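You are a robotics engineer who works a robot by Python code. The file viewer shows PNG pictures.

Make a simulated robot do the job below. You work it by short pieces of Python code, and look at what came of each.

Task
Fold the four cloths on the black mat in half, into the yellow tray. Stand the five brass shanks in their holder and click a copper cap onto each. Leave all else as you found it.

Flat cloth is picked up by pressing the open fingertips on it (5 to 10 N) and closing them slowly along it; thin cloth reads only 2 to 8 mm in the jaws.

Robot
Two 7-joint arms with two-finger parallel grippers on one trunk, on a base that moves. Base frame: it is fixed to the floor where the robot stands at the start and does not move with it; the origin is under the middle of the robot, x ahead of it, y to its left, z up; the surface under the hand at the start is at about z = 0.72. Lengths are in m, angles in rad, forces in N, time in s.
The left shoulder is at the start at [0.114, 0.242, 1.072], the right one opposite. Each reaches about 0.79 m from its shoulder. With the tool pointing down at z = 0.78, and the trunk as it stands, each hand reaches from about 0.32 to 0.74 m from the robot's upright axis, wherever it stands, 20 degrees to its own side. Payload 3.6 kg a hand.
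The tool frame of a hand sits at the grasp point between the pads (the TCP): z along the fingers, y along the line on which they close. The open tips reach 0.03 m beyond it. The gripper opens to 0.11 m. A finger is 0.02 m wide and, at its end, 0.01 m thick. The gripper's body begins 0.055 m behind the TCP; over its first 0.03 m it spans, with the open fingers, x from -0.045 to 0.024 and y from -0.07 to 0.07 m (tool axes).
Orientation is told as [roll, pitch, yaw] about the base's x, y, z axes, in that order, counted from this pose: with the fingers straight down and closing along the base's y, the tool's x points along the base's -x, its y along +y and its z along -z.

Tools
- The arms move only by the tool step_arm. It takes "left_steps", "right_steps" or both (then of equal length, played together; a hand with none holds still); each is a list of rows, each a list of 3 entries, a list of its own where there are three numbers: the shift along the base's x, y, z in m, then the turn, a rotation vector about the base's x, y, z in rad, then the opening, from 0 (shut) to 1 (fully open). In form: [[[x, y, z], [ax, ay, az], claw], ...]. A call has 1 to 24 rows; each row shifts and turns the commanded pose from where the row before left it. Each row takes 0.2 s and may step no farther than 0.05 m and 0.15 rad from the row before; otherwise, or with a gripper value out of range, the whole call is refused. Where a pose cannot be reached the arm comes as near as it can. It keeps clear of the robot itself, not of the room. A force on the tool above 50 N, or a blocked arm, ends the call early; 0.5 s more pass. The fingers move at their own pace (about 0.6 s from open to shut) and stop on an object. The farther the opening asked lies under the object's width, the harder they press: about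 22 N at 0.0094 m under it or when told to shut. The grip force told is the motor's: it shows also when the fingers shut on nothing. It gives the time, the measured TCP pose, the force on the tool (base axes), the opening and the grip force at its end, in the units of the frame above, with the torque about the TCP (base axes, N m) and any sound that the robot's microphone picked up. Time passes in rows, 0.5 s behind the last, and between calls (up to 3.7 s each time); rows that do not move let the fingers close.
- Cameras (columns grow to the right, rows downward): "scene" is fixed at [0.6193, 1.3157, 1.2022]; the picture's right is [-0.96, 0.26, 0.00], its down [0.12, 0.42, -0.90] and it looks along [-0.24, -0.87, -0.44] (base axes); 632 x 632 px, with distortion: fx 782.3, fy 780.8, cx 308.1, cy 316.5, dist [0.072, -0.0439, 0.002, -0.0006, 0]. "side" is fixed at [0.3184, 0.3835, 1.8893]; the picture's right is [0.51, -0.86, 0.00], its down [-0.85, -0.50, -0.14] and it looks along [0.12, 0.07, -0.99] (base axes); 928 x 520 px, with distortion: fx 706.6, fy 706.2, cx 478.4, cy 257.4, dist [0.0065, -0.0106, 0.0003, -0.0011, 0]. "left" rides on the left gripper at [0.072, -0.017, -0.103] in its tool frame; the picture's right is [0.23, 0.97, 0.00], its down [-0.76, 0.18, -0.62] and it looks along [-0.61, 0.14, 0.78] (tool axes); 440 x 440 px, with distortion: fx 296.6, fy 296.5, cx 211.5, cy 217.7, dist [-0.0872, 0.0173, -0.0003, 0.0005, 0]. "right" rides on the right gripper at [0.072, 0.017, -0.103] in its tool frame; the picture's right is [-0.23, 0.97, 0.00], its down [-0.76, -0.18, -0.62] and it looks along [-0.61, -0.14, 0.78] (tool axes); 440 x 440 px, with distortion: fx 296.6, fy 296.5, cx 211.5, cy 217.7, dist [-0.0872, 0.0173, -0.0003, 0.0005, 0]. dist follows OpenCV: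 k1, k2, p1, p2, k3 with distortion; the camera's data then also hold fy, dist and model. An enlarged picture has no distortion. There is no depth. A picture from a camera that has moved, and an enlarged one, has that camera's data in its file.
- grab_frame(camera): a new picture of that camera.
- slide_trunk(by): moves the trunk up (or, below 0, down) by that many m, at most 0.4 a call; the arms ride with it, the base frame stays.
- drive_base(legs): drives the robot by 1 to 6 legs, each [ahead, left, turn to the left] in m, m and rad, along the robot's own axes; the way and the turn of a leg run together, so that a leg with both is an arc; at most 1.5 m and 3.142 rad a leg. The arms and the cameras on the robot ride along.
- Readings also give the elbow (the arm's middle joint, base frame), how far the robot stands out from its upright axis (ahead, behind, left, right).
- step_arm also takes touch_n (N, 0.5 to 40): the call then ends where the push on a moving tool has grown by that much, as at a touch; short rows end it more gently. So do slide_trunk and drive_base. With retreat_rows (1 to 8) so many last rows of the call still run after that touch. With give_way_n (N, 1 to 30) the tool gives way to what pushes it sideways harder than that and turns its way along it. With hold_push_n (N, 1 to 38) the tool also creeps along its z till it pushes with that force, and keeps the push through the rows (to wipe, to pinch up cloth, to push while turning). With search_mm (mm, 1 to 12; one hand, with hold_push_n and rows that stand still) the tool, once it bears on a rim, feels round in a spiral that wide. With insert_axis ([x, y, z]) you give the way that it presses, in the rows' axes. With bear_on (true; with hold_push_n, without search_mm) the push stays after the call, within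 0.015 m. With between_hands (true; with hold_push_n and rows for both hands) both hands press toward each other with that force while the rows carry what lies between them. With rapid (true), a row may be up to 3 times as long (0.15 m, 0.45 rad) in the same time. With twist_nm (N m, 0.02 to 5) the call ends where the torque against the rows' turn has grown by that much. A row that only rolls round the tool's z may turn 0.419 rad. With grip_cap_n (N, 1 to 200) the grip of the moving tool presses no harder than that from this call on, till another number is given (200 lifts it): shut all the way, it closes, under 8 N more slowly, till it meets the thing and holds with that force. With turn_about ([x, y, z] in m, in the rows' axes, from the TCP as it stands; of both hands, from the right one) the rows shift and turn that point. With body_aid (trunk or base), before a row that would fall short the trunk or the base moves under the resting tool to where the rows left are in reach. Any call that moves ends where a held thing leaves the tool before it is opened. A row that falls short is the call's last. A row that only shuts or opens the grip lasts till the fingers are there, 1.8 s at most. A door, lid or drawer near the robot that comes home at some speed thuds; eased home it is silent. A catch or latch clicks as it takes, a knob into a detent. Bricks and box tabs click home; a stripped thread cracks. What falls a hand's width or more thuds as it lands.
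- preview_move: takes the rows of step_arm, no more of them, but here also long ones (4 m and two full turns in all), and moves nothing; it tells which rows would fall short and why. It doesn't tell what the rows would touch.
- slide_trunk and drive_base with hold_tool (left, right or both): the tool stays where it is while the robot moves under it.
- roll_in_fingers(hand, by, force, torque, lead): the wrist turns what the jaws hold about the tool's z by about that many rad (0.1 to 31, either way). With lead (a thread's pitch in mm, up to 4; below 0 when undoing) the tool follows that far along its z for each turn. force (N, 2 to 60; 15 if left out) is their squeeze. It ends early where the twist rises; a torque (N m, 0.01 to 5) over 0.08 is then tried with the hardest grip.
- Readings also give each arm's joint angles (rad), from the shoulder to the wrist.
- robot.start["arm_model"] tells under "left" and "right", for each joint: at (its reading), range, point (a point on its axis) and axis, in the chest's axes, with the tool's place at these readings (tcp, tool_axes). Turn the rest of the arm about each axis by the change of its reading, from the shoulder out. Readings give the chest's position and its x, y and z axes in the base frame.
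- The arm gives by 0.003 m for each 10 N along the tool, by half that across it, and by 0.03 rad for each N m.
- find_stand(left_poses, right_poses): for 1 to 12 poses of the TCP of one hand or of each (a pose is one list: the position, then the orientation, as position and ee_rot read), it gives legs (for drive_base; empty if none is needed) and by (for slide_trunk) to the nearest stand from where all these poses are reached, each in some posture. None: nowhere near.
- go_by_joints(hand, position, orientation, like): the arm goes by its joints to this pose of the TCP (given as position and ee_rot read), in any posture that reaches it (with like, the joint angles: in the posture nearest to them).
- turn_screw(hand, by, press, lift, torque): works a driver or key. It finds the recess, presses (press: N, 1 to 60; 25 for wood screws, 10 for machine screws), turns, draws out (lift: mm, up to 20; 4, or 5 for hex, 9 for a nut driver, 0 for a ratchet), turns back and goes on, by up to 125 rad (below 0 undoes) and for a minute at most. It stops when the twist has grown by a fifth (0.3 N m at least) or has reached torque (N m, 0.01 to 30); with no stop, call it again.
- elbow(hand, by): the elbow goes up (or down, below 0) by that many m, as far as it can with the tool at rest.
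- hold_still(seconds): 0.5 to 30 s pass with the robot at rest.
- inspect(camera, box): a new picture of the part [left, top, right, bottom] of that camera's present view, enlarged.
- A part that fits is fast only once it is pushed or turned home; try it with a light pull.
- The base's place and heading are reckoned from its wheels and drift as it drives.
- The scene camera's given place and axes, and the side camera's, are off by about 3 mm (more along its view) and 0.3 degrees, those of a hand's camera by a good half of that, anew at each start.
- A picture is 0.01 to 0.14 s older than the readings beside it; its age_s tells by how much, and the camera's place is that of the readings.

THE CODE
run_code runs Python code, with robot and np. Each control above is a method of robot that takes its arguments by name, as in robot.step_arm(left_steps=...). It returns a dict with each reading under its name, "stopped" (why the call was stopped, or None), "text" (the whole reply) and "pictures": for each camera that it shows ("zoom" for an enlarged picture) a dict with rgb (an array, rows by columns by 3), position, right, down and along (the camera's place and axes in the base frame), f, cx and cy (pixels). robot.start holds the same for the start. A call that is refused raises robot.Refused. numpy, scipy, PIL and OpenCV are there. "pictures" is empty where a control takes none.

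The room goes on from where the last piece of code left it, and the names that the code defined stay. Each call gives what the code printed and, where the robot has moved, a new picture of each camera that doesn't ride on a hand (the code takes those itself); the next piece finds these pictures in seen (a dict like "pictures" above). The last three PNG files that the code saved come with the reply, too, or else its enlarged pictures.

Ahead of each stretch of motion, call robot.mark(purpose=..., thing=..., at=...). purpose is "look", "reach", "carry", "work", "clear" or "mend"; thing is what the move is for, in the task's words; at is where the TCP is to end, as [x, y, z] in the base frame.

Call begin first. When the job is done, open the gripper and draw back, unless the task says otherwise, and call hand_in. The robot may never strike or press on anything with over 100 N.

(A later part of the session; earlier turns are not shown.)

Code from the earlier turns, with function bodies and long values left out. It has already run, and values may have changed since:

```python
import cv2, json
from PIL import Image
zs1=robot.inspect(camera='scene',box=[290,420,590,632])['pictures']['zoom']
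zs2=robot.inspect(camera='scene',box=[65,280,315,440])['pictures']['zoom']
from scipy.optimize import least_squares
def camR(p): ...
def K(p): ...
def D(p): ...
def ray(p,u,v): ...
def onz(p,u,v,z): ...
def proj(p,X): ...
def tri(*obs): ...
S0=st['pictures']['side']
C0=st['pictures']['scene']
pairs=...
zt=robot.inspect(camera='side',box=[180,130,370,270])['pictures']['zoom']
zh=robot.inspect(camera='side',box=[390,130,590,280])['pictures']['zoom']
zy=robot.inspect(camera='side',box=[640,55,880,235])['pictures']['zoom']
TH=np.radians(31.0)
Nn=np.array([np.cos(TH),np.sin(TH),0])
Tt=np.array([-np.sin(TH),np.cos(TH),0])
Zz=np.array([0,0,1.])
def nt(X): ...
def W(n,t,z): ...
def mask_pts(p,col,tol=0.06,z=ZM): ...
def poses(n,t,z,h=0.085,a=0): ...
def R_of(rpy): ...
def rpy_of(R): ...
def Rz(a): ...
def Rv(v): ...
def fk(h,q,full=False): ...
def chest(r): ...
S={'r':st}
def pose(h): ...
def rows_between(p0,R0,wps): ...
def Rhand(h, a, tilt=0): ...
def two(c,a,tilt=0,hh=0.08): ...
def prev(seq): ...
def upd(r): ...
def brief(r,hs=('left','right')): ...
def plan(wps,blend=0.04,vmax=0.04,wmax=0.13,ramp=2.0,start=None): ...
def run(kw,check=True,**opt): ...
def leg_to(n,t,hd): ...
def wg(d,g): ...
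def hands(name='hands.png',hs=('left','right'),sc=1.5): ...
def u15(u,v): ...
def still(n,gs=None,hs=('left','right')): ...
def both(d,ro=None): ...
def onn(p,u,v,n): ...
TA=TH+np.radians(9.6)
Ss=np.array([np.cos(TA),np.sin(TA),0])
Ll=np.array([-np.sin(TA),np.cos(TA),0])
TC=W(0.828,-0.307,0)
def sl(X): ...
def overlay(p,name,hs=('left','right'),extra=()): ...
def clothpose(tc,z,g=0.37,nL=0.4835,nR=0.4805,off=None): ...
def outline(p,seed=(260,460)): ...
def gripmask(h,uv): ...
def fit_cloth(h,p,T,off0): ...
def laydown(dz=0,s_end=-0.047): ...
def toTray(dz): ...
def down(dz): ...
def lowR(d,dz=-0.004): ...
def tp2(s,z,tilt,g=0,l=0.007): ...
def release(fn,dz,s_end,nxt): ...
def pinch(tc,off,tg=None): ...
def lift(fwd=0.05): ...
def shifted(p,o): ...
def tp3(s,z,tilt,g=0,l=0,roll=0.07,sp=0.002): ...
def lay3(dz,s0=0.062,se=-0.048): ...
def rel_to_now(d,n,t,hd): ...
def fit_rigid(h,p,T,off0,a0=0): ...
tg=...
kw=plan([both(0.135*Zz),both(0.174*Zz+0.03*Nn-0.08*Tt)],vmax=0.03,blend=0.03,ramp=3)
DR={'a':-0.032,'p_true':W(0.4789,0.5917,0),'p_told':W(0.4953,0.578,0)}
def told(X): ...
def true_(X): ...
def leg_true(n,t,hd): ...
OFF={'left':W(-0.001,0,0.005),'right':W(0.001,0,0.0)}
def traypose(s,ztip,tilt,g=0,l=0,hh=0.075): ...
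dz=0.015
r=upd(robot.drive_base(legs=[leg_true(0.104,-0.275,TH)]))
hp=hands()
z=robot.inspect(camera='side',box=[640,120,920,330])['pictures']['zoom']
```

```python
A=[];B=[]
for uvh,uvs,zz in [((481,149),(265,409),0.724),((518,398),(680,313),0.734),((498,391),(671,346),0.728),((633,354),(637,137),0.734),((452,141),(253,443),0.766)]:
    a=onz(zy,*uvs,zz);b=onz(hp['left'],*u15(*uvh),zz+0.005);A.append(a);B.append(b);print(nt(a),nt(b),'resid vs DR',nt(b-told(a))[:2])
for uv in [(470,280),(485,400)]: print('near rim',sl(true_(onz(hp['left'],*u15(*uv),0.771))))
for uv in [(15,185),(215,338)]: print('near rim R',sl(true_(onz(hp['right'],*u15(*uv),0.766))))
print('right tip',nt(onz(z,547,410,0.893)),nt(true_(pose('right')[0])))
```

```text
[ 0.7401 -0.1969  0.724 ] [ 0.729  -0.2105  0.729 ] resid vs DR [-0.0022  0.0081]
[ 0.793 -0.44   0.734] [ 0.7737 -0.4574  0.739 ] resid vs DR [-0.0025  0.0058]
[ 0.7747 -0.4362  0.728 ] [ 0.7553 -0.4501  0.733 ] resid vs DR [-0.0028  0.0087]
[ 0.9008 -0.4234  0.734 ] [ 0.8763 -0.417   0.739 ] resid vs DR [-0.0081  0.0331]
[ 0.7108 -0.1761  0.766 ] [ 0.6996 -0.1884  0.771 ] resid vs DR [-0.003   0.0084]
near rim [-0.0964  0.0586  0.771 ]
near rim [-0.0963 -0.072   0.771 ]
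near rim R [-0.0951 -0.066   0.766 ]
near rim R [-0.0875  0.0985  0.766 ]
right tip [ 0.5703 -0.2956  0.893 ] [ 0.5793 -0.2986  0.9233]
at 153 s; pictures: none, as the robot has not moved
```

```python
DR['p_told']=DR['p_told']+W(-0.002,0.0075,0)
robot.mark(purpose='carry',thing=S['thing'],at=list(lay3(dz)[-1]['left'][0]))
kw=plan([traypose(0.02,0.905,0.55),tp3(0.060,0.865+dz,0.58)],vmax=0.035,blend=0.03)
r=run(kw);brief(r)
hp=hands('b.png')
kw=plan(lay3(dz,0.060,-0.050)[1:],vmax=0.016,wmax=0.1,blend=0.012);print(len(kw['left_steps']))
r=run(kw);brief(r)
hp=hands()
z=robot.inspect(camera='side',box=[640,55,880,235])['pictures']['zoom'];Image.fromarray(np.clip(z['rgb']*1.4,0,255).astype(np.uint8)).save('a.png')
```

```text
t 155.6 stopped: None base [0.2121, -0.1814, 0.501] nt [ 0.0884 -0.2647]
  left nt [ 0.8451 -0.2437  0.91  ] rot [0.578, 0.051, -0.861] F [1.4, -2.0, -1.3] w 0.0022 gf 15.2 elbow [ 0.5178 -0.0917  1.0321]
  right nt [ 0.8672 -0.3912  0.9045] rot [-0.578, 0.061, 2.211] F [-2.4, 2.1, -0.7] w 0.0022 gf 14.6 elbow [ 0.5031 -0.5122  1.0171]
  > left joints allow a turn about the tool's z of: [2.793, -3.316]
  > right joints allow a turn about the tool's z of: [4.189, -2.269]
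13
t 159.2 stopped: None base [0.2121, -0.1814, 0.501] nt [ 0.0884 -0.2647]
  left nt [ 0.7459 -0.2575  0.7866] rot [0.264, 0.072, -0.878] F [2.9, -3.4, -0.5] w 0.0022 gf 14.6 elbow [ 0.5006 -0.0676  0.9519]
  right nt [ 0.7681 -0.4052  0.7817] rot [-0.267, 0.061, 2.23] F [-2.8, 3.2, -0.4] w 0.0022 gf 14.0 elbow [ 0.4749 -0.5572  0.9398]
  > left joints allow a turn about the tool's z of: [3.142, -3.316]
  > right joints allow a turn about the tool's z of: [4.014, -2.443]
at 159 s; pictures: scene, side, b.png, hands.png, a.png
```

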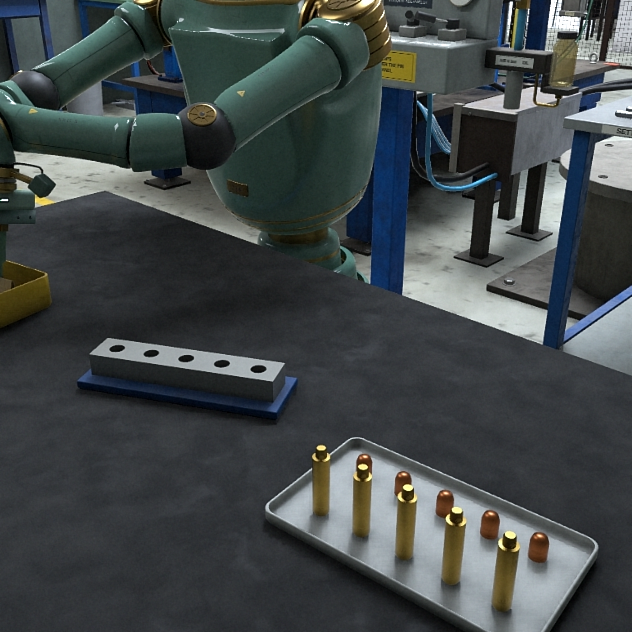

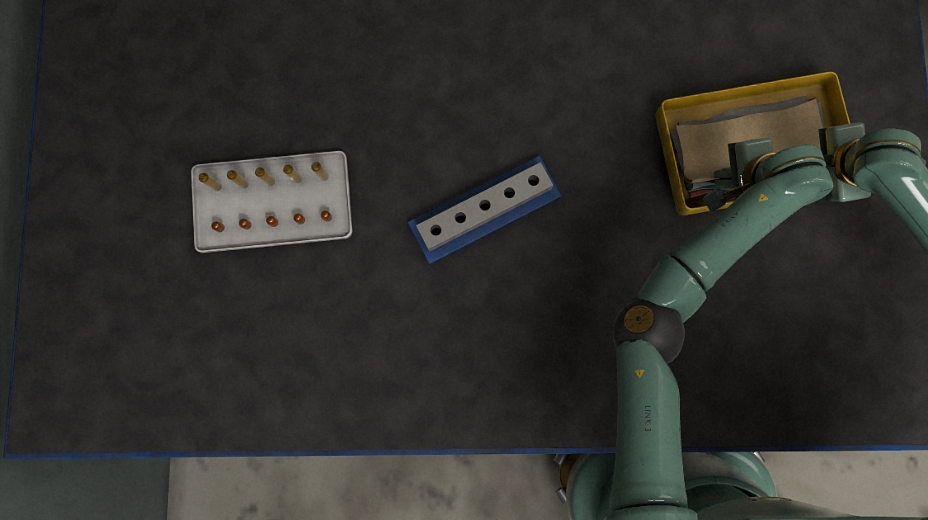

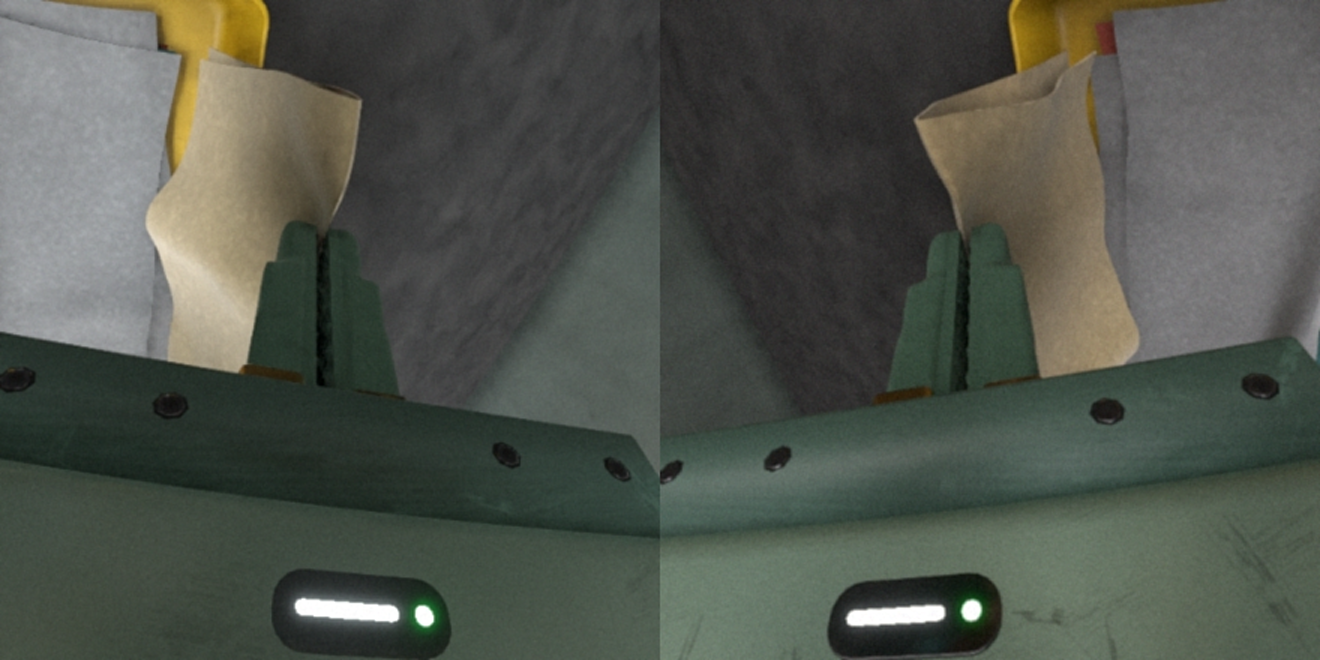

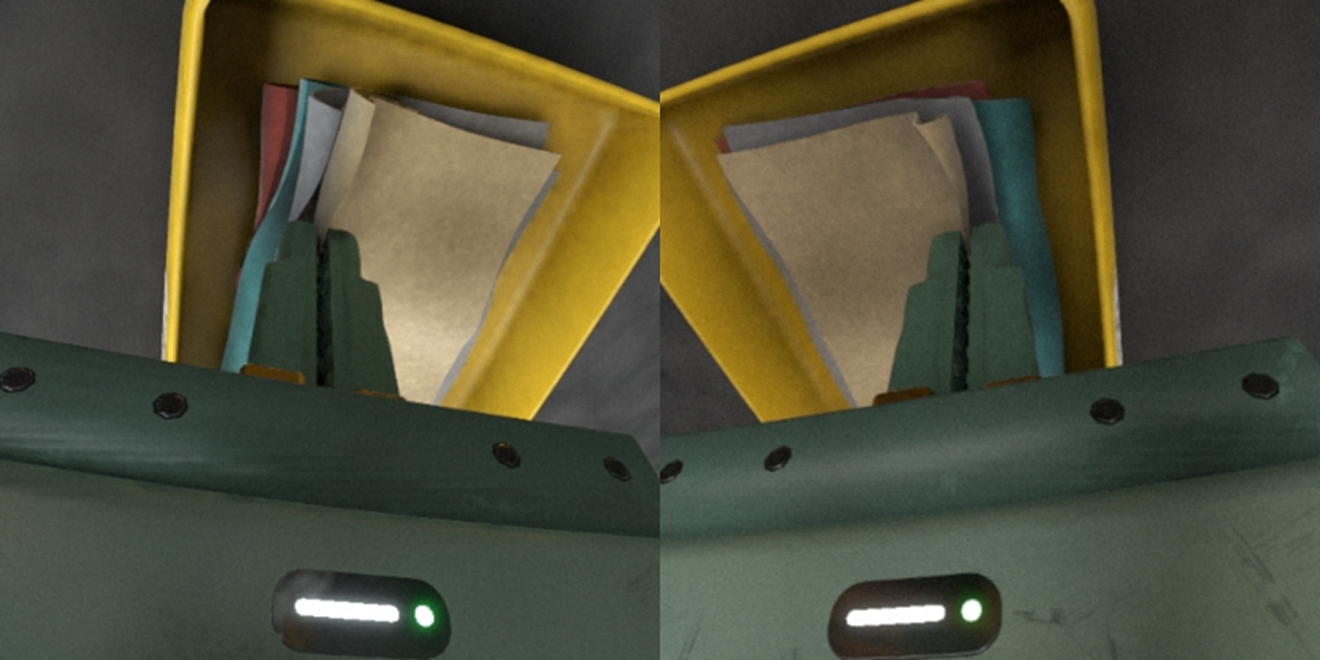

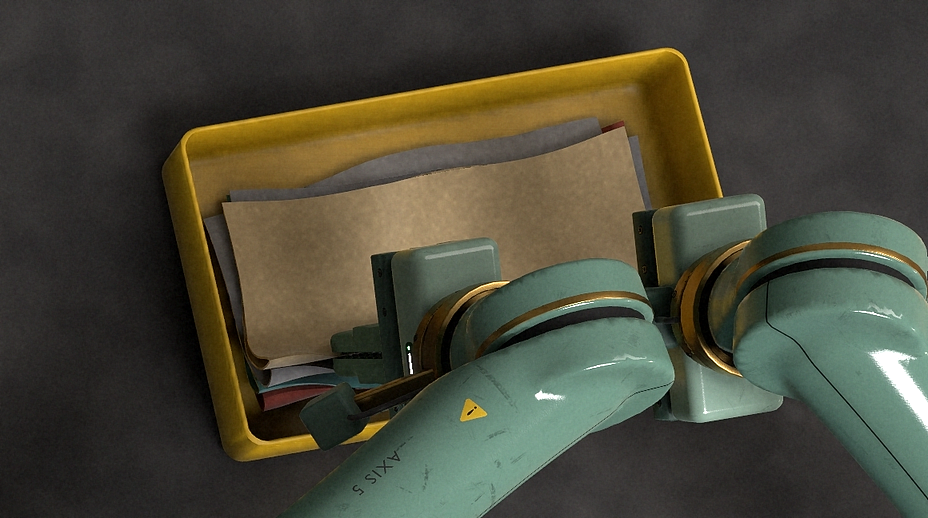

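```python
robot.mark(purpose='clear',thing=S['thing'],at=list(tp3(-0.06,0.82,0.2)['left'][0]))
f4=lambda s,z,t,g: tp3(s,z,t,g,sp=-0.0008)
k0=plan([f4(-0.051,0.737+dz,0.26,0)],vmax=0.003,ramp=0)
k1=plan([f4(-0.058,0.745+dz,0.25,0.15),f4(-0.064,0.762+dz,0.22,0.15),f4(-0.066,0.80+dz,0.2,0.15)],vmax=0.012,blend=0.008,ramp=1,start={h:v[:2] for h,v in f4(-0.051,0.737+dz,0.26,0).items()})
kw={k:k0[k]+[[[0,0,0],[0,0,0],0.15]]+[[a,b,0.15] for a,b,c in k1[k]] for k in k0}
r=run(kw);brief(r)
hp=hands()
```

```text
t 162.5 stopped: None base [0.2121, -0.1814, 0.501] nt [ 0.0884 -0.2647]
  left nt [ 0.7313 -0.2613  0.8494] rot [0.2, 0.068, -0.878] F [0.5, -0.1, -0.8] w 0.0163 gf 0.0 elbow [ 0.509  -0.0655  0.9759]
  right nt [ 0.7523 -0.4064  0.8451] rot [-0.196, 0.072, 2.231] F [-0.3, -0.2, -0.6] w 0.0163 gf 0.0 elbow [ 0.4851 -0.5634  0.9668]
  > left joints allow a turn about the tool's z of: [3.142, -2.618]
  > right joints allow a turn about the tool's z of: [3.142, -2.618]
at 163 s; pictures: scene, side, hands.png
```

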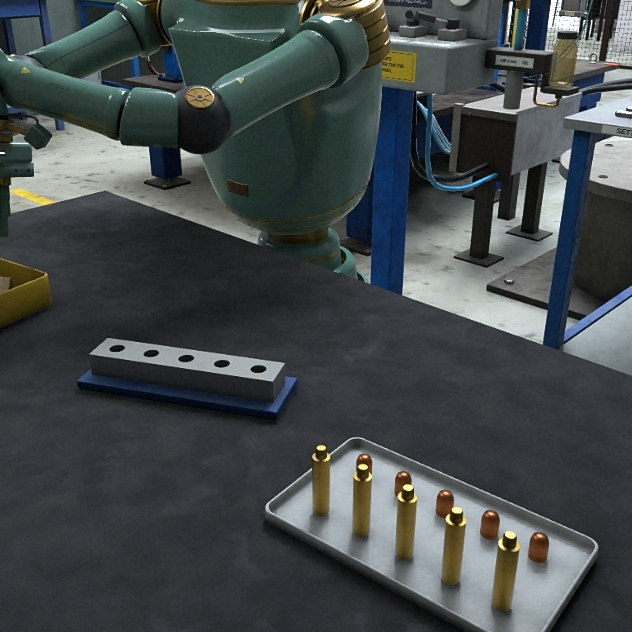

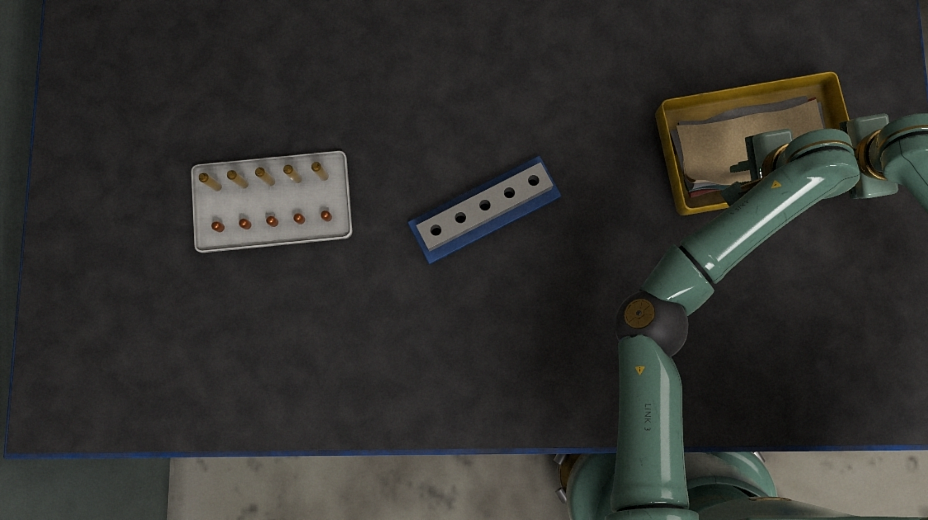

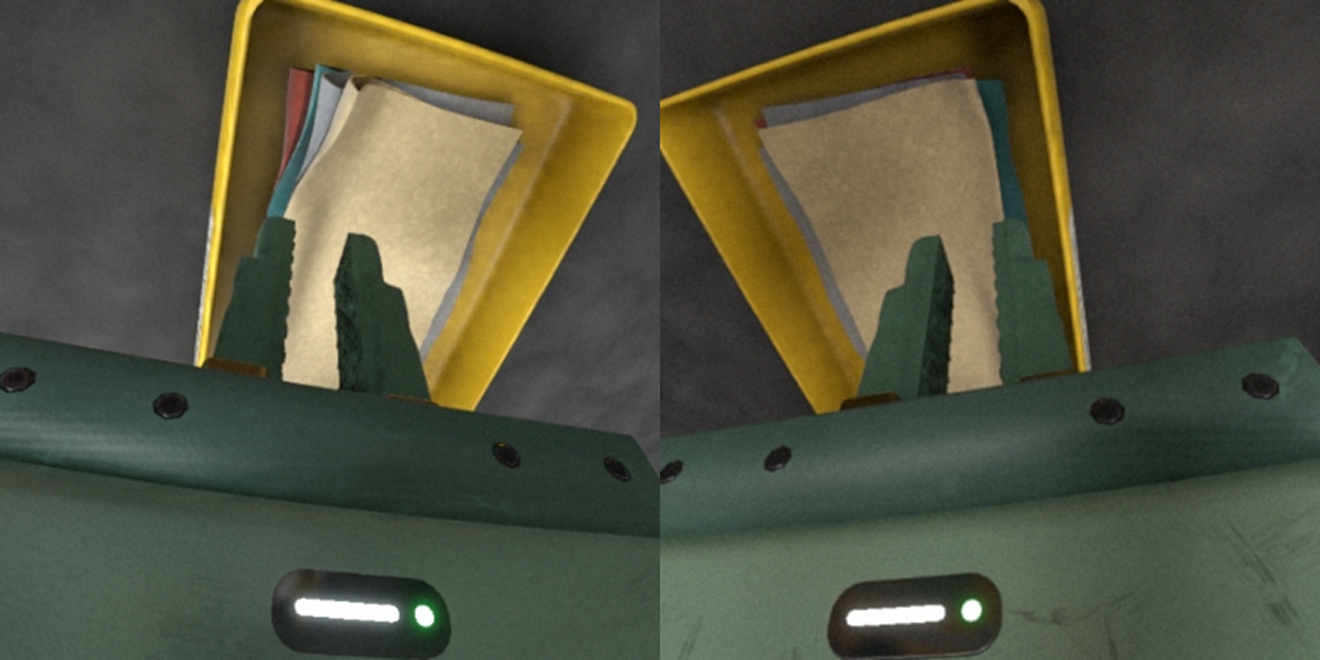

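```python
za=robot.inspect(camera='scene',box=[465,505,570,615])['pictures']['zoom']
zb=robot.inspect(camera='side',box=[190,160,345,240])['pictures']['zoom']
zc2=robot.inspect(camera='scene',box=[195,330,300,425])['pictures']['zoom']
for n_,z in zip('abc',(za,zb,zc2)): Image.fromarray(np.clip(z['rgb']*1.3,0,255).astype(np.uint8)).save(n_+'.png')
print(za['f'],zb['f'],zc2['f'])
```

```text
4556.1 4243.1 4715.6
at 163 s; pictures: a.png, b.png, c.png
```

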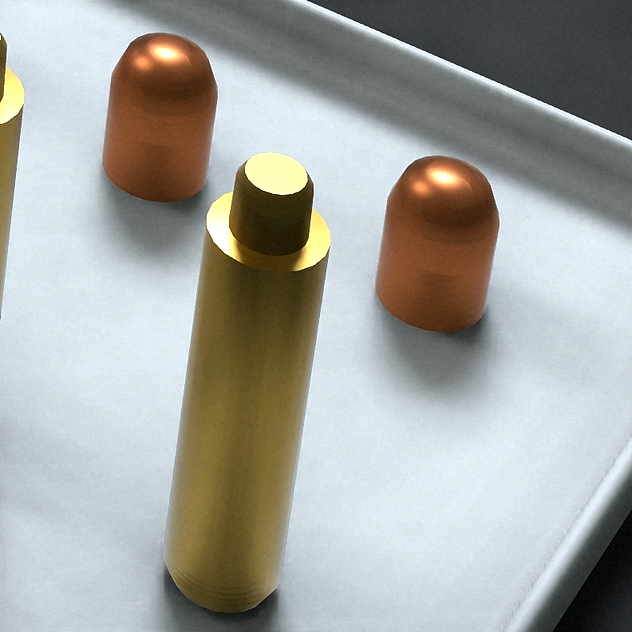

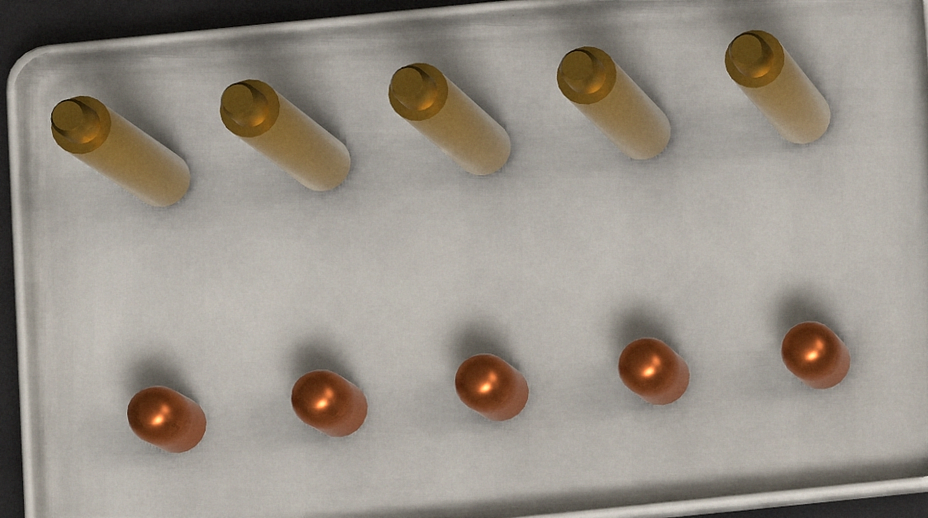

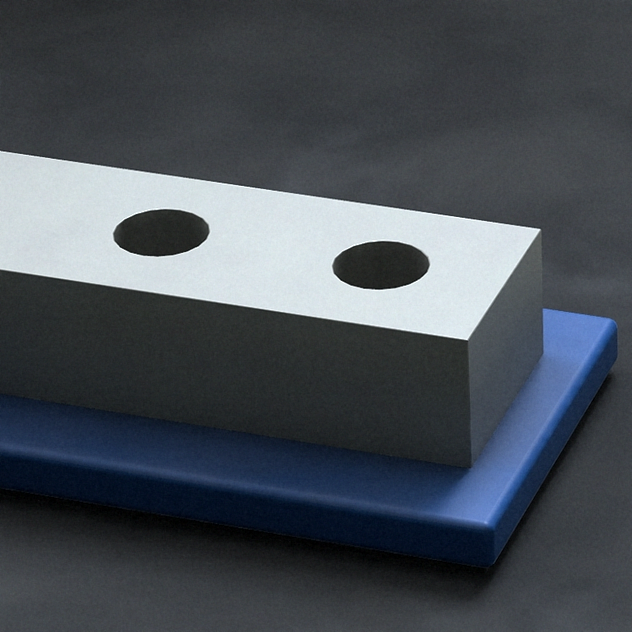

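```python
def dist_px(p,X): return (np.array(X)-p['position'])@p['along']/p['f']
def z_on_axis(p,u,v,xy):
    o,d=ray(p,u,v);s=((np.array(xy)-o[:2])@d[:2])/(d[:2]@d[:2]);return o+s*d
X,e=tri((za,276.5,173),(zb,69,115));print('nipple top',X,e,'top dia',63*dist_px(za,X),'nipple dia',82*dist_px(za,X))
Xs,e=tri((za,268.5,231),(zb,81,124.5));print('shoulder',Xs,e,'dia',124*dist_px(za,Xs), 58*dist_px(zb,Xs))
b=z_on_axis(za,222,580,Xs[:2]);print('foot',b)
Xc,e=tri((za,431.5,293),(zb,178,424));print('cap foot',Xc,e,'dia',112*dist_px(za,Xc))
print('cap dome centre',tri((za,443,210),(zb,156,414)), 'top',z_on_axis(za,447,162,Xc[:2]))
Xh=onz(zc2,381,265,0.7569);print('hole',Xh,96.5*dist_px(zc2,Xh),38.5*dist_px(zh,Xh))
c=onz(zc2,468,340,0.7573);print(c,z_on_axis(zc2,471,466,c[:2]))
SH=np.array([onz(zb,*uv,Xs[2]) for uv in [(81,124.5),(250,108),(418.5,92),(586.5,75.5),(754,58.5)]]);print(nt(SH),np.linalg.norm(np.diff(SH,axis=0),axis=1))
CP=np.array([onz(zb,*uv,Xc[2]) for uv in [(178,424),(340,408),(501,392.5),(662,376.5),(823,361)]]);print(nt(CP),np.linalg.norm(np.diff(CP,axis=0),axis=1))
HO=np.array([onz(zh,*uv,0.7565) for uv in [(276,345),(361.5,302),(446,259),(530.5,216),(614,173.5)]]);print(nt(HO),np.linalg.norm(np.diff(HO,axis=0),axis=1))
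d=nt(SH[0]-SH[-1]);print('shank row angle',np.degrees(np.arctan2(-d[0],d[1])));d=nt(HO[0]-HO[-1]);print('hole row angle',np.degrees(np.arctan2(-d[0],d[1])))
```

```text
nipple top [0.3478 0.9094 0.7942] [1.8, 1.8] top dia 0.008231691498471968 nipple dia 0.01071426512499526
shoulder [0.3477 0.9097 0.7846] [2.1, 2.1] dia 0.01630990009920737 0.015518419578757226
foot [0.349  0.9089 0.722 ]
cap foot [0.2911 0.868  0.723 ] [1.9, 1.9] dia 0.016613020640405818
cap dome centre (array([0.2911, 0.868 , 0.7389]), [2.3, 2.3]) top [0.2933 0.8665 0.747 ]
hole [0.4679 0.5492 0.7569] 0.01832490955449852 0.01816000740575554
[0.4584 0.5814 0.7573] [0.4584 0.5814 0.73  ]
[[0.7655 0.6025 0.7846]
 [0.7696 0.5575 0.7846]
 [0.7736 0.5125 0.7846]
 [0.7777 0.4677 0.7846]
 [0.782  0.4229 0.7846]] [0.0452 0.0451 0.045  0.045 ]
[[0.6957 0.5958 0.723 ]
 [0.6998 0.5507 0.723 ]
 [0.7038 0.5058 0.723 ]
 [0.7079 0.4609 0.723 ]
 [0.7119 0.4159 0.723 ]] [0.0453 0.0451 0.0451 0.0452]
[[0.6818 0.2323 0.7565]
 [0.702  0.1919 0.7565]
 [0.7224 0.1517 0.7565]
 [0.7429 0.1113 0.7565]
 [0.7633 0.0712 0.7565]] [0.0453 0.0451 0.0453 0.045 ]
shank row angle 5.231233070595754
hole row angle 26.830484052214967
at 163 s; pictures: none, as the robot has not moved
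```

```python
AH=TH+np.radians(16)
RH=Rhand('left',AH)
stand_true=(0.112,0.19,TH-np.radians(27))
q=nt(told(W(stand_true[0],stand_true[1],0)));stand=(q[0],q[1],stand_true[2]+DR['a'])
def Lp(X,z,g=0.3): return {'left':(told([X[0],X[1],z]),Rz(DR['a'])@RH,g)}
seq=[Lp(SH[4],0.87)]
for i in (4,0): seq+=[Lp(SH[i],0.85),Lp(SH[i],0.795),Lp(SH[i],0.85),Lp(HO[i],0.85),Lp(HO[i],0.80),Lp(HO[i],0.85)]
for i in (4,0): seq+=[Lp(CP[i],0.85),Lp(CP[i],0.76),Lp(CP[i],0.87),Lp(HO[i],0.87),Lp(HO[i],0.83)]
x,y,hd=S['r']['robot x, y, heading']
parkR=(Rz(hd)@[0.42,-0.24,0.93]+[x,y,0],R_of([0,0,hd+1.2]),0.15)
sq=[dict(rel_to_now(s,*stand),right=parkR) for s in seq]
print(prev(sq[:13])['text']);print(prev(sq[:1]+sq[13:])['text'])
print(nt(sq[0]['left'][0]),nt(parkR[0]),leg_to(*stand))
```

```text
every row is in reach
every row is in reach
[0.5997 0.2269 0.87  ] [ 0.4984 -0.5214  0.93  ] [-0.10001621878629047, 0.4544444917569525, -0.46318682992022686]
at 163 s; pictures: scene, side
```

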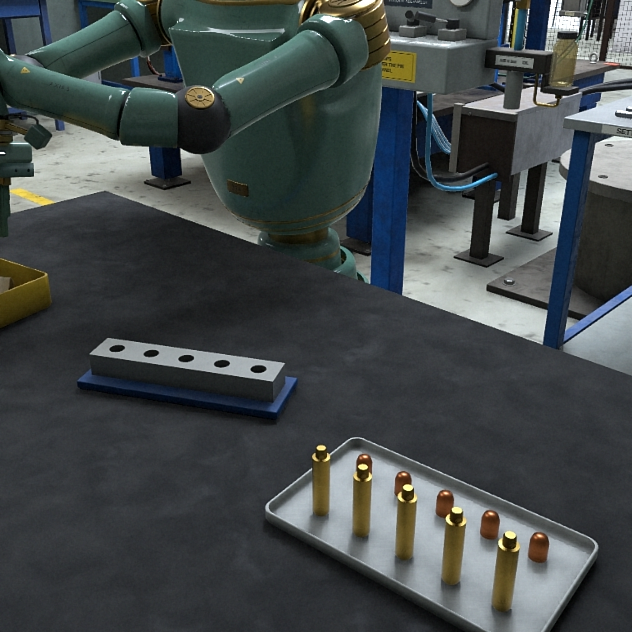

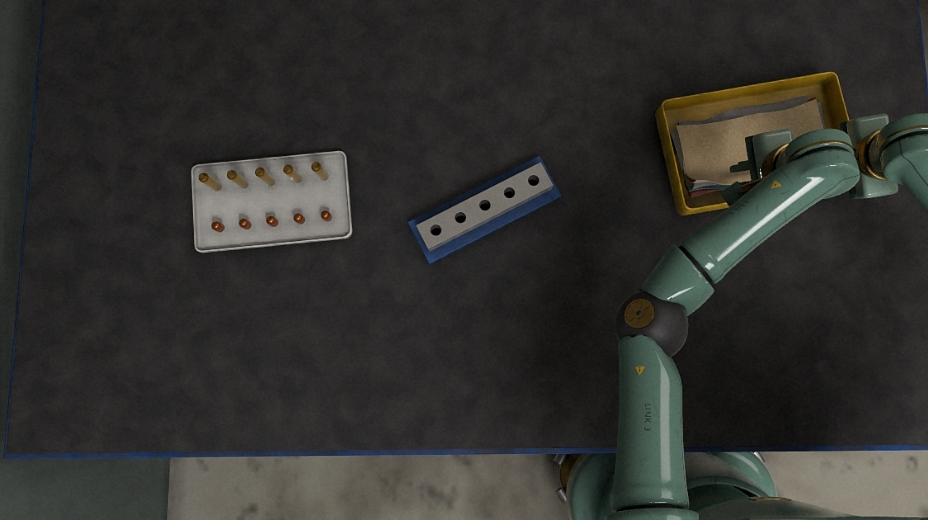

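```python
S['thing']='brass shank'
robot.mark(purpose='reach',thing=S['thing'],at=list(Lp(SH[4],0.796)['left'][0]))
kw=plan([sq[0]],vmax=0.042);print(len(kw['left_steps']))
r=run(kw);brief(r)
z=robot.inspect(camera='side',box=[640,55,880,235])['pictures']['zoom'];Image.fromarray(np.clip(z['rgb']*1.4,0,255).astype(np.uint8)).save('a.png')
r=upd(robot.drive_base(legs=[leg_to(*stand)]));brief(r)
hp=hands(hs=('left',),sc=2)
z=robot.inspect(camera='scene',box=[230,250,530,550])['pictures']['zoom'];overlay(z,'b.png',hs=('left',))
```

```text
15
t 166.0 stopped: None base [0.2121, -0.1814, 0.501] nt [ 0.0884 -0.2647]
  left nt [0.6002 0.2271 0.8707] rot [-0.001, 0.007, -0.321] F [1.0, 0.0, -0.3] w 0.0322 gf 0.1 elbow [0.3174 0.2643 1.015 ]
  right nt [ 0.4989 -0.5209  0.9291] rot [-0.003, 0.0, 1.705] F [-0.2, -0.3, -0.1] w 0.0163 gf 0.1 elbow [ 0.3678 -0.7703  1.0522]
  > left joints allow a turn about the tool's z of: [3.491, -2.967]
  > right joints allow a turn about the tool's z of: [2.443, -4.189]
t 169.4 stopped: None base [-0.0046, 0.2315, 0.034] nt [0.1153 0.2008]
  left nt [0.7912 0.4066 0.8706] rot [-0.002, 0.009, -0.791] F [0.5, -0.3, -0.4] w 0.0322 gf 0.0 elbow [0.5558 0.5676 1.0151]
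  right nt [ 0.3633 -0.2151  0.9291] rot [-0.002, 0.0, 1.237] F [-0.3, -0.3, -0.6] w 0.0163 gf 0.0 elbow [ 0.1335 -0.3778  1.052 ]
at 169 s; pictures: scene, side, a.png, hands.png, b.png
```

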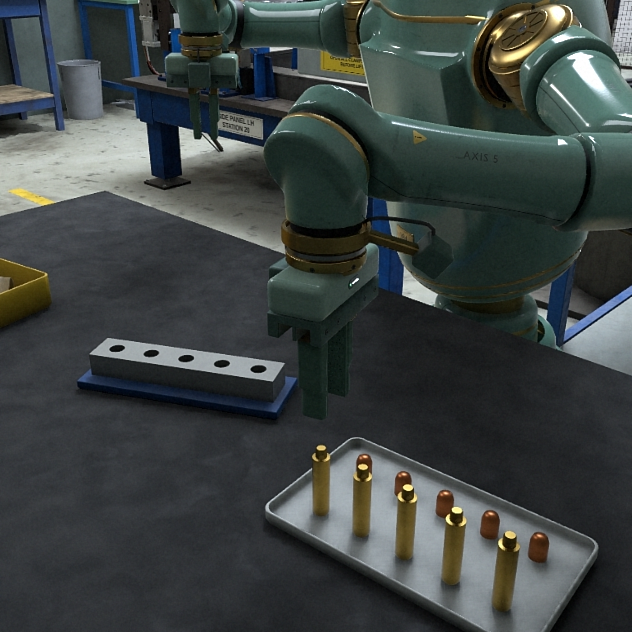

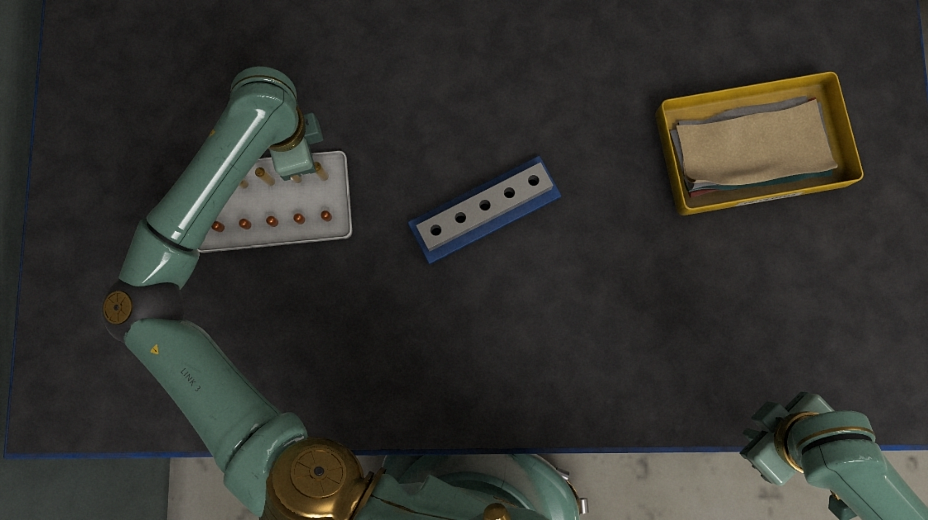

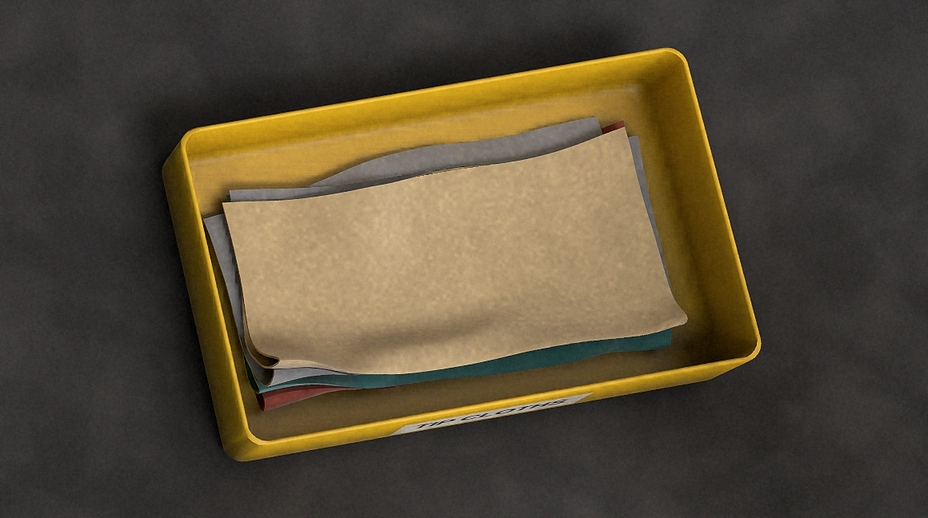

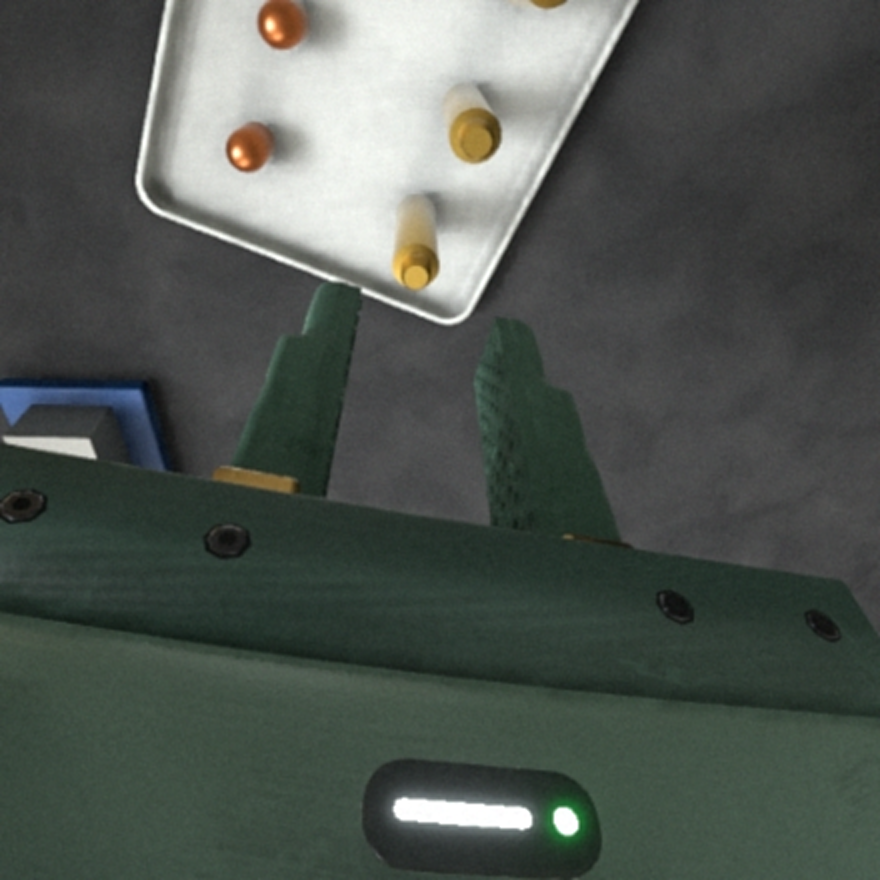

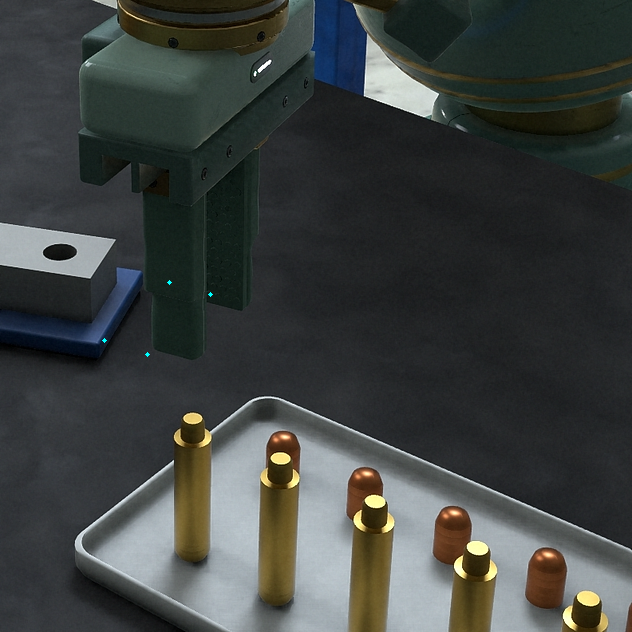

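```python
def zoomL(box,name='a.png',sc=2,gain=1.0):
    z=robot.inspect(camera='left',box=box)['pictures']['zoom']
    if name: Image.fromarray(cv2.resize(np.clip(z['rgb']*gain,0,255).astype(np.uint8),None,fx=sc,fy=sc,interpolation=cv2.INTER_CUBIC)).save(name)
    return z
def u2(u,v): return ((u+0.5)/2-0.5,(v+0.5)/2-0.5)
zl=zoomL([100,0,270,170])
zl2=zoomL([0,170,100,270],'b.png')
```

```text
at 169 s; pictures: a.png, b.png
```

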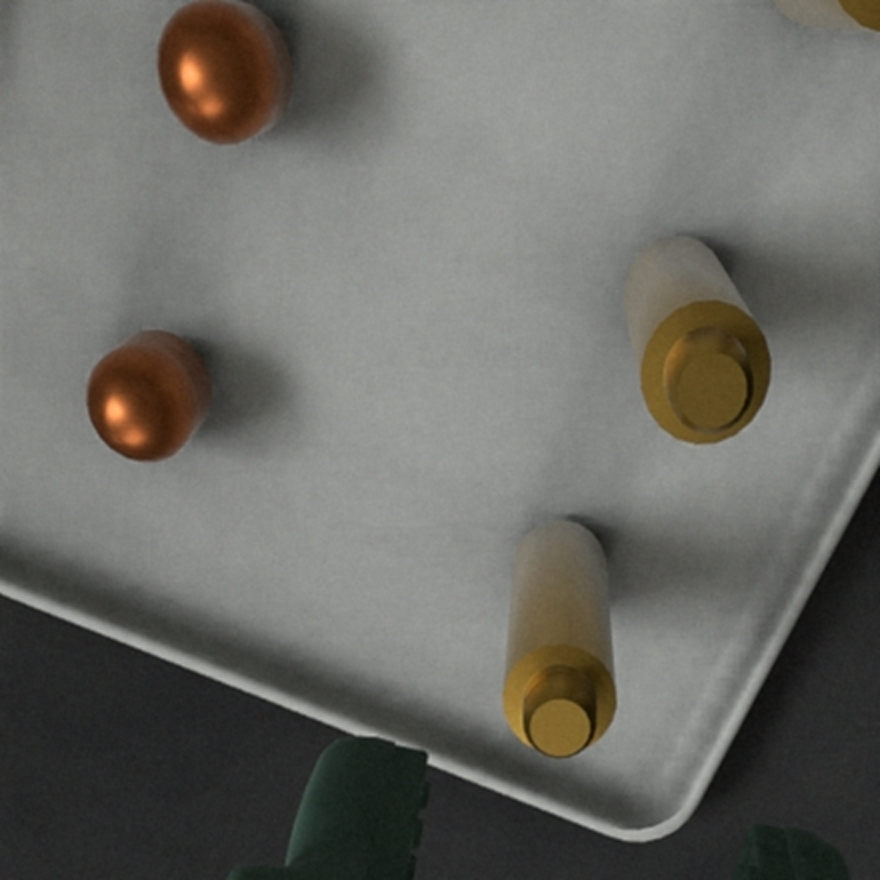

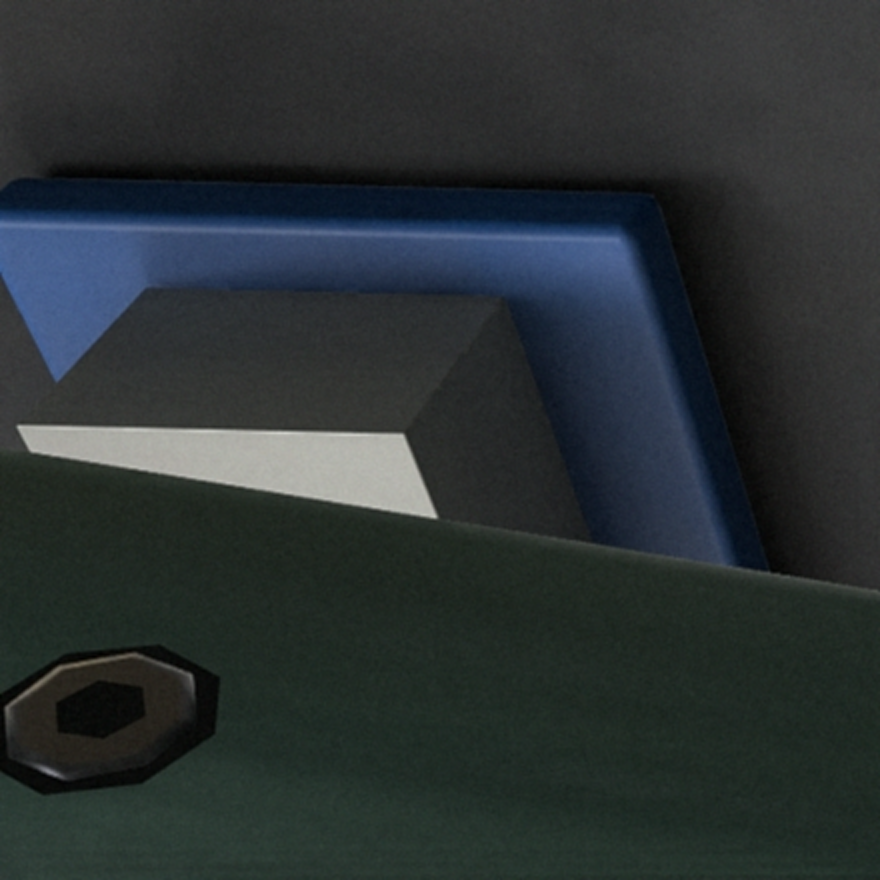

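```python
HC=[onz(zh,*uv,0.7565) for uv in [(252,408),(208,329)]]
obs=[(zl,u2(560,727),[*SH[4][:2],0.7942]),(zl,u2(560,698),SH[4]),(zl,u2(711,389),[*SH[3][:2],0.7942]),(zl,u2(706,371),SH[3]),
(zl,u2(147,399),[*CP[4][:2],0.738]),(zl,u2(221,71),[*CP[3][:2],0.738]),(zl2,u2(17,425),HC[0]),(zl2,u2(405,433),HC[1])]
def fitDR(obs,c,x0=(0,0,0.005,-0.03),wz=0.0):
    def tf(X,x): return Rz(x[3])@(np.array(X)-c)+c+x[:3]
    def res(x):
        o=[]
        for p,uv,X in obs:
            Y=tf(X,x);o+=list((onz(p,*uv,Y[2])-Y)[:2]*1000)
        return np.array(o+[wz*(x[2]-x0[2])*1000])
    s=least_squares(res,x0);print('fit nt',nt(s.x[:3]),'ang',s.x[3].round(4));print(s.fun[:-1].reshape(-1,2).round(2).tolist());return s.x
c=np.array([*SH[4][:2],0]);x=fitDR(obs,c);x=fitDR(obs[:6],c)
P,R=pose('left')
for dzz in (0.003,0.005,0.007): print(dzz,'shank4 in tool',R.T@(onz(zl,*u2(560,727),0.7942+dzz)-P))
```

```text
fit nt [ 0.0092 -0.0196  0.0023] ang -0.0402
[[-0.74, 0.18], [-0.85, 0.13], [-0.3, -0.78], [-0.28, -0.66], [0.64, 2.04], [1.23, 0.31], [-0.45, -0.72], [0.73, -0.49]]
fit nt [ 0.0095 -0.0209 -0.0036] ang -0.0458
[[0.38, -0.2], [0.16, -0.18], [-0.2, -0.11], [-0.24, 0.02], [0.07, 0.72], [-0.16, -0.25]]
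0.003 shank4 in tool [-0.0028 -0.0011  0.0734]
0.005 shank4 in tool [-0.002  -0.0013  0.0714]
0.007 shank4 in tool [-0.0011 -0.0015  0.0694]
at 169 s; pictures: none, as the robot has not moved
```

```python
def adj(p,x):
    q=dict(p);Rm=Rv(x[3:6])
    q['position']=np.array(p['position'])+x[:3]
    for k in('right','down','along'): q[k]=Rm@np.array(p[k])
    return q
BA=[]  # (side pic, uv, scene pic, uv, level group, sigma mm)
for k,(a,b) in pairs.items(): BA.append((S0,a,C0,b,'mat',1.2))
for a,b in zip([(276,345),(361.5,302),(446,259),(530.5,216),(614,173.5)],[(488,339),(395,325),(304.5,312),(216,299),(130,286)]): BA.append((zh,a,zs2,b,'hold',0.3))
for a,b in zip([(208,329),(252,408),(682,190),(640,112)],[(526,370),(556,325),(107,259),(61,301)]): BA.append((zh,a,zs2,b,'hold',0.5))
for a,b in zip([(192,169),(298,160),(403,150),(508,140),(612,129)],[(462,405),(352,355),(250,308),(154,265),(66,225)]): BA.append((zt,a,zs1,b,'nip',0.4))
BA.append((zb,(69,115),za,(276.5,173),'nip',0.2));BA.append((zb,(81,124.5),za,(268.5,231),'sho',0.2));BA.append((zb,(178,424),za,(431.5,293),'cap',0.4))
gr=['mat','hold','nip','sho','cap']
def res(x):
    o=list(x[:3]/0.003)+list(x[3:6]/0.005)+list(x[6:9]/0.003)+list(x[9:12]/0.005);zs=dict(zip(gr,x[12:]));Ps=[]
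    for p,a,q,b,g,sg in BA:
        X=onz(adj(p,x[:6]),*a,zs[g]);Ps.append(X);oo,d=ray(adj(q,x[6:12]),*b);v=X-oo;o+=list((v-d*(v@d))/sg*1000)
    o.append((np.linalg.norm(Ps[10]-Ps[14])-0.18)/0.0003);o.append((np.linalg.norm(Ps[19]-Ps[23])-0.18)/0.0003)
    return np.array(o)
s=least_squares(res,np.r_[np.zeros(12),0.718,0.7565,0.794,0.7846,0.723]);XB=s.x;print(XB, 'rms',np.sqrt(np.mean(s.fun[12:]**2)))
sideA=lambda p:adj(p,XB[:6]);sceneA=lambda p:adj(p,XB[6:12])
ZMAT,ZHO,ZNIP,ZSHO,ZCAP=XB[12:]
SH=np.array([onz(sideA(zb),*uv,ZSHO) for uv in [(81,124.5),(250,108),(418.5,92),(586.5,75.5),(754,58.5)]])
CP=np.array([onz(sideA(zb),*uv,ZCAP) for uv in [(178,424),(340,408),(501,392.5),(662,376.5),(823,361)]])
HO=np.array([onz(sideA(zh),*uv,ZHO) for uv in [(276,345),(361.5,302),(446,259),(530.5,216),(614,173.5)]])
HC=[onz(sideA(zh),*uv,ZHO) for uv in [(252,408),(208,329),(682,190),(640,112)]]
print(nt(SH),nt(CP),nt(HO),sep='\n')
print('foot',z_on_axis(sceneA(za),222,580,SH[0][:2]),'cap top',z_on_axis(sceneA(za),447,162,CP[0][:2]))
c_=onz(sceneA(zc2),468,340,ZHO);print('block bottom',z_on_axis(sceneA(zc2),471,466,c_[:2]))
zf=robot.inspect(camera='scene',box=[270,365,380,475])['pictures']['zoom'];Image.fromarray(np.clip(zf['rgb']*2.0,0,255).astype(np.uint8)).save('a.png')
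```

```text
[ 0.      0.0004 -0.002  -0.0024 -0.0039  0.0012 -0.     -0.0004  0.002  -0.0027 -0.0029 -0.0009  0.722   0.7602  0.795   0.7855  0.724 ] rms 0.7045720020979219
[[0.7665 0.5972 0.7855]
 [0.7707 0.5524 0.7855]
 [0.7747 0.5077 0.7855]
 [0.7789 0.463  0.7855]
 [0.7833 0.4184 0.7855]]
[[0.697  0.5902 0.724 ]
 [0.7012 0.5453 0.724 ]
 [0.7053 0.5007 0.724 ]
 [0.7095 0.4559 0.724 ]
 [0.7135 0.4111 0.724 ]]
[[0.6833 0.2281 0.7602]
 [0.7035 0.1878 0.7602]
 [0.7239 0.1479 0.7602]
 [0.7444 0.1077 0.7602]
 [0.7648 0.0677 0.7602]]
foot [0.3494 0.9066 0.7234] cap top [0.2939 0.8646 0.7488]
block bottom [0.4588 0.5789 0.7329]
at 169 s; pictures: a.png
```

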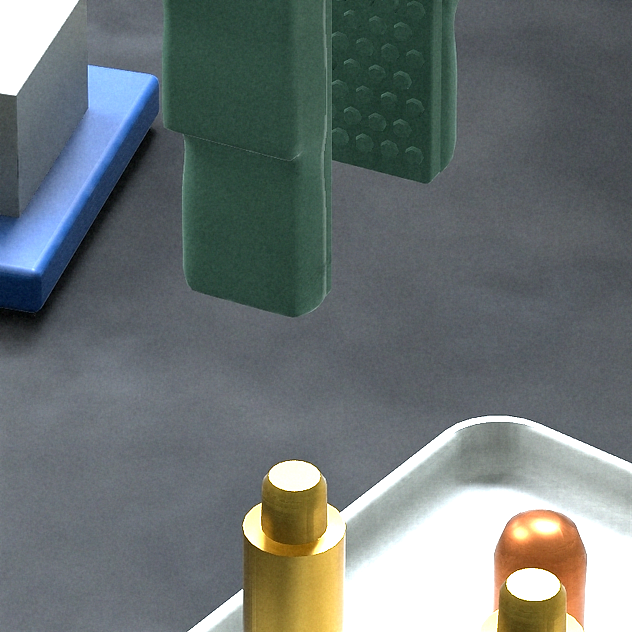

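```python
obs=[(zl,u2(560,727),[*SH[4][:2],ZNIP]),(zl,u2(560,698),SH[4]),(zl,u2(711,389),[*SH[3][:2],ZNIP]),(zl,u2(706,371),SH[3]),
(zl,u2(147,399),[*CP[4][:2],0.740]),(zl,u2(221,71),[*CP[3][:2],0.740]),(zl2,u2(17,425),HC[0]),(zl2,u2(405,433),HC[1])]
def fitDR(obs,c,tips=(),x0=(0,0,0.002,-0.04),wz=0.0,wa=0.0):
    def tf(X,x): return Rz(x[3])@(np.array(X)-c)+c+x[:3]
    def inv(Y,x): return Rz(-x[3])@(np.array(Y)-c-x[:3])+c
    def res(x):
        o=[]
        for p,uv,X in obs:
            Y=tf(X,x);o+=list((onz(p,*uv,Y[2])-Y)[:2]*1000)
        for p,uv,Y in tips:
            X=inv(Y,x);o+=list((proj(p,X)[0]-uv)*dist_px(p,X)*1000*2)
        return np.array(o+[wz*(x[2]-x0[2])*1000,wa*(x[3]-x0[3])*1000])
    s=least_squares(res,x0);print('fit nt',nt(s.x[:3]),'ang',s.x[3].round(4));print(s.fun[:-2].reshape(-1,2).round(2).tolist());return s.x
c=np.array([*SH[4][:2],0]);P,R=pose('left');w=S['r']['left_width']
tips=[(sceneA(zf),np.array([430,183]),P+R@[0.01,-w/2-0.0007,0.03])]
x=fitDR(obs,c);x=fitDR(obs[:6],c);x=fitDR(obs[:2],c,tips,wa=1);print('shank4 in tool',R.T@(np.array([*SH[4][:2],ZNIP])+x[:3]-P));x=fitDR(obs,c,tips)
print('shank4 in tool',R.T@(np.array([*SH[4][:2],ZNIP])+x[:3]-P))
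```

```text
fit nt [ 0.008  -0.0154 -0.0011] ang -0.0431
[[-0.14, -0.25], [-0.34, -0.24], [-0.17, -0.56], [-0.2, -0.43], [0.04, 1.68], [0.37, 0.29], [-0.38, -0.44], [0.82, -0.05]]
fit nt [ 0.008  -0.0162 -0.0039] ang -0.0518
[[0.49, -0.23], [0.24, -0.18], [-0.26, -0.17], [-0.32, -0.04], [0.08, 0.89], [-0.22, -0.27]]
fit nt [ 0.008  -0.0162 -0.0032] ang -0.04
[[0.19, -0.07], [-0.04, -0.03], [0.09, 0.05]]
shank4 in tool [-0.0049 -0.0008  0.0787]
fit nt [ 0.0081 -0.0159 -0.0022] ang -0.0438
[[-0.1, -0.16], [-0.32, -0.13], [-0.31, -0.24], [-0.35, -0.11], [-0.27, 1.61], [-0.09, 0.38], [-0.4, -1.52], [0.9, -0.91], [-0.28, 1.26]]
shank4 in tool [-0.0047 -0.0006  0.0778]
at 169 s; pictures: none, as the robot has not moved
```

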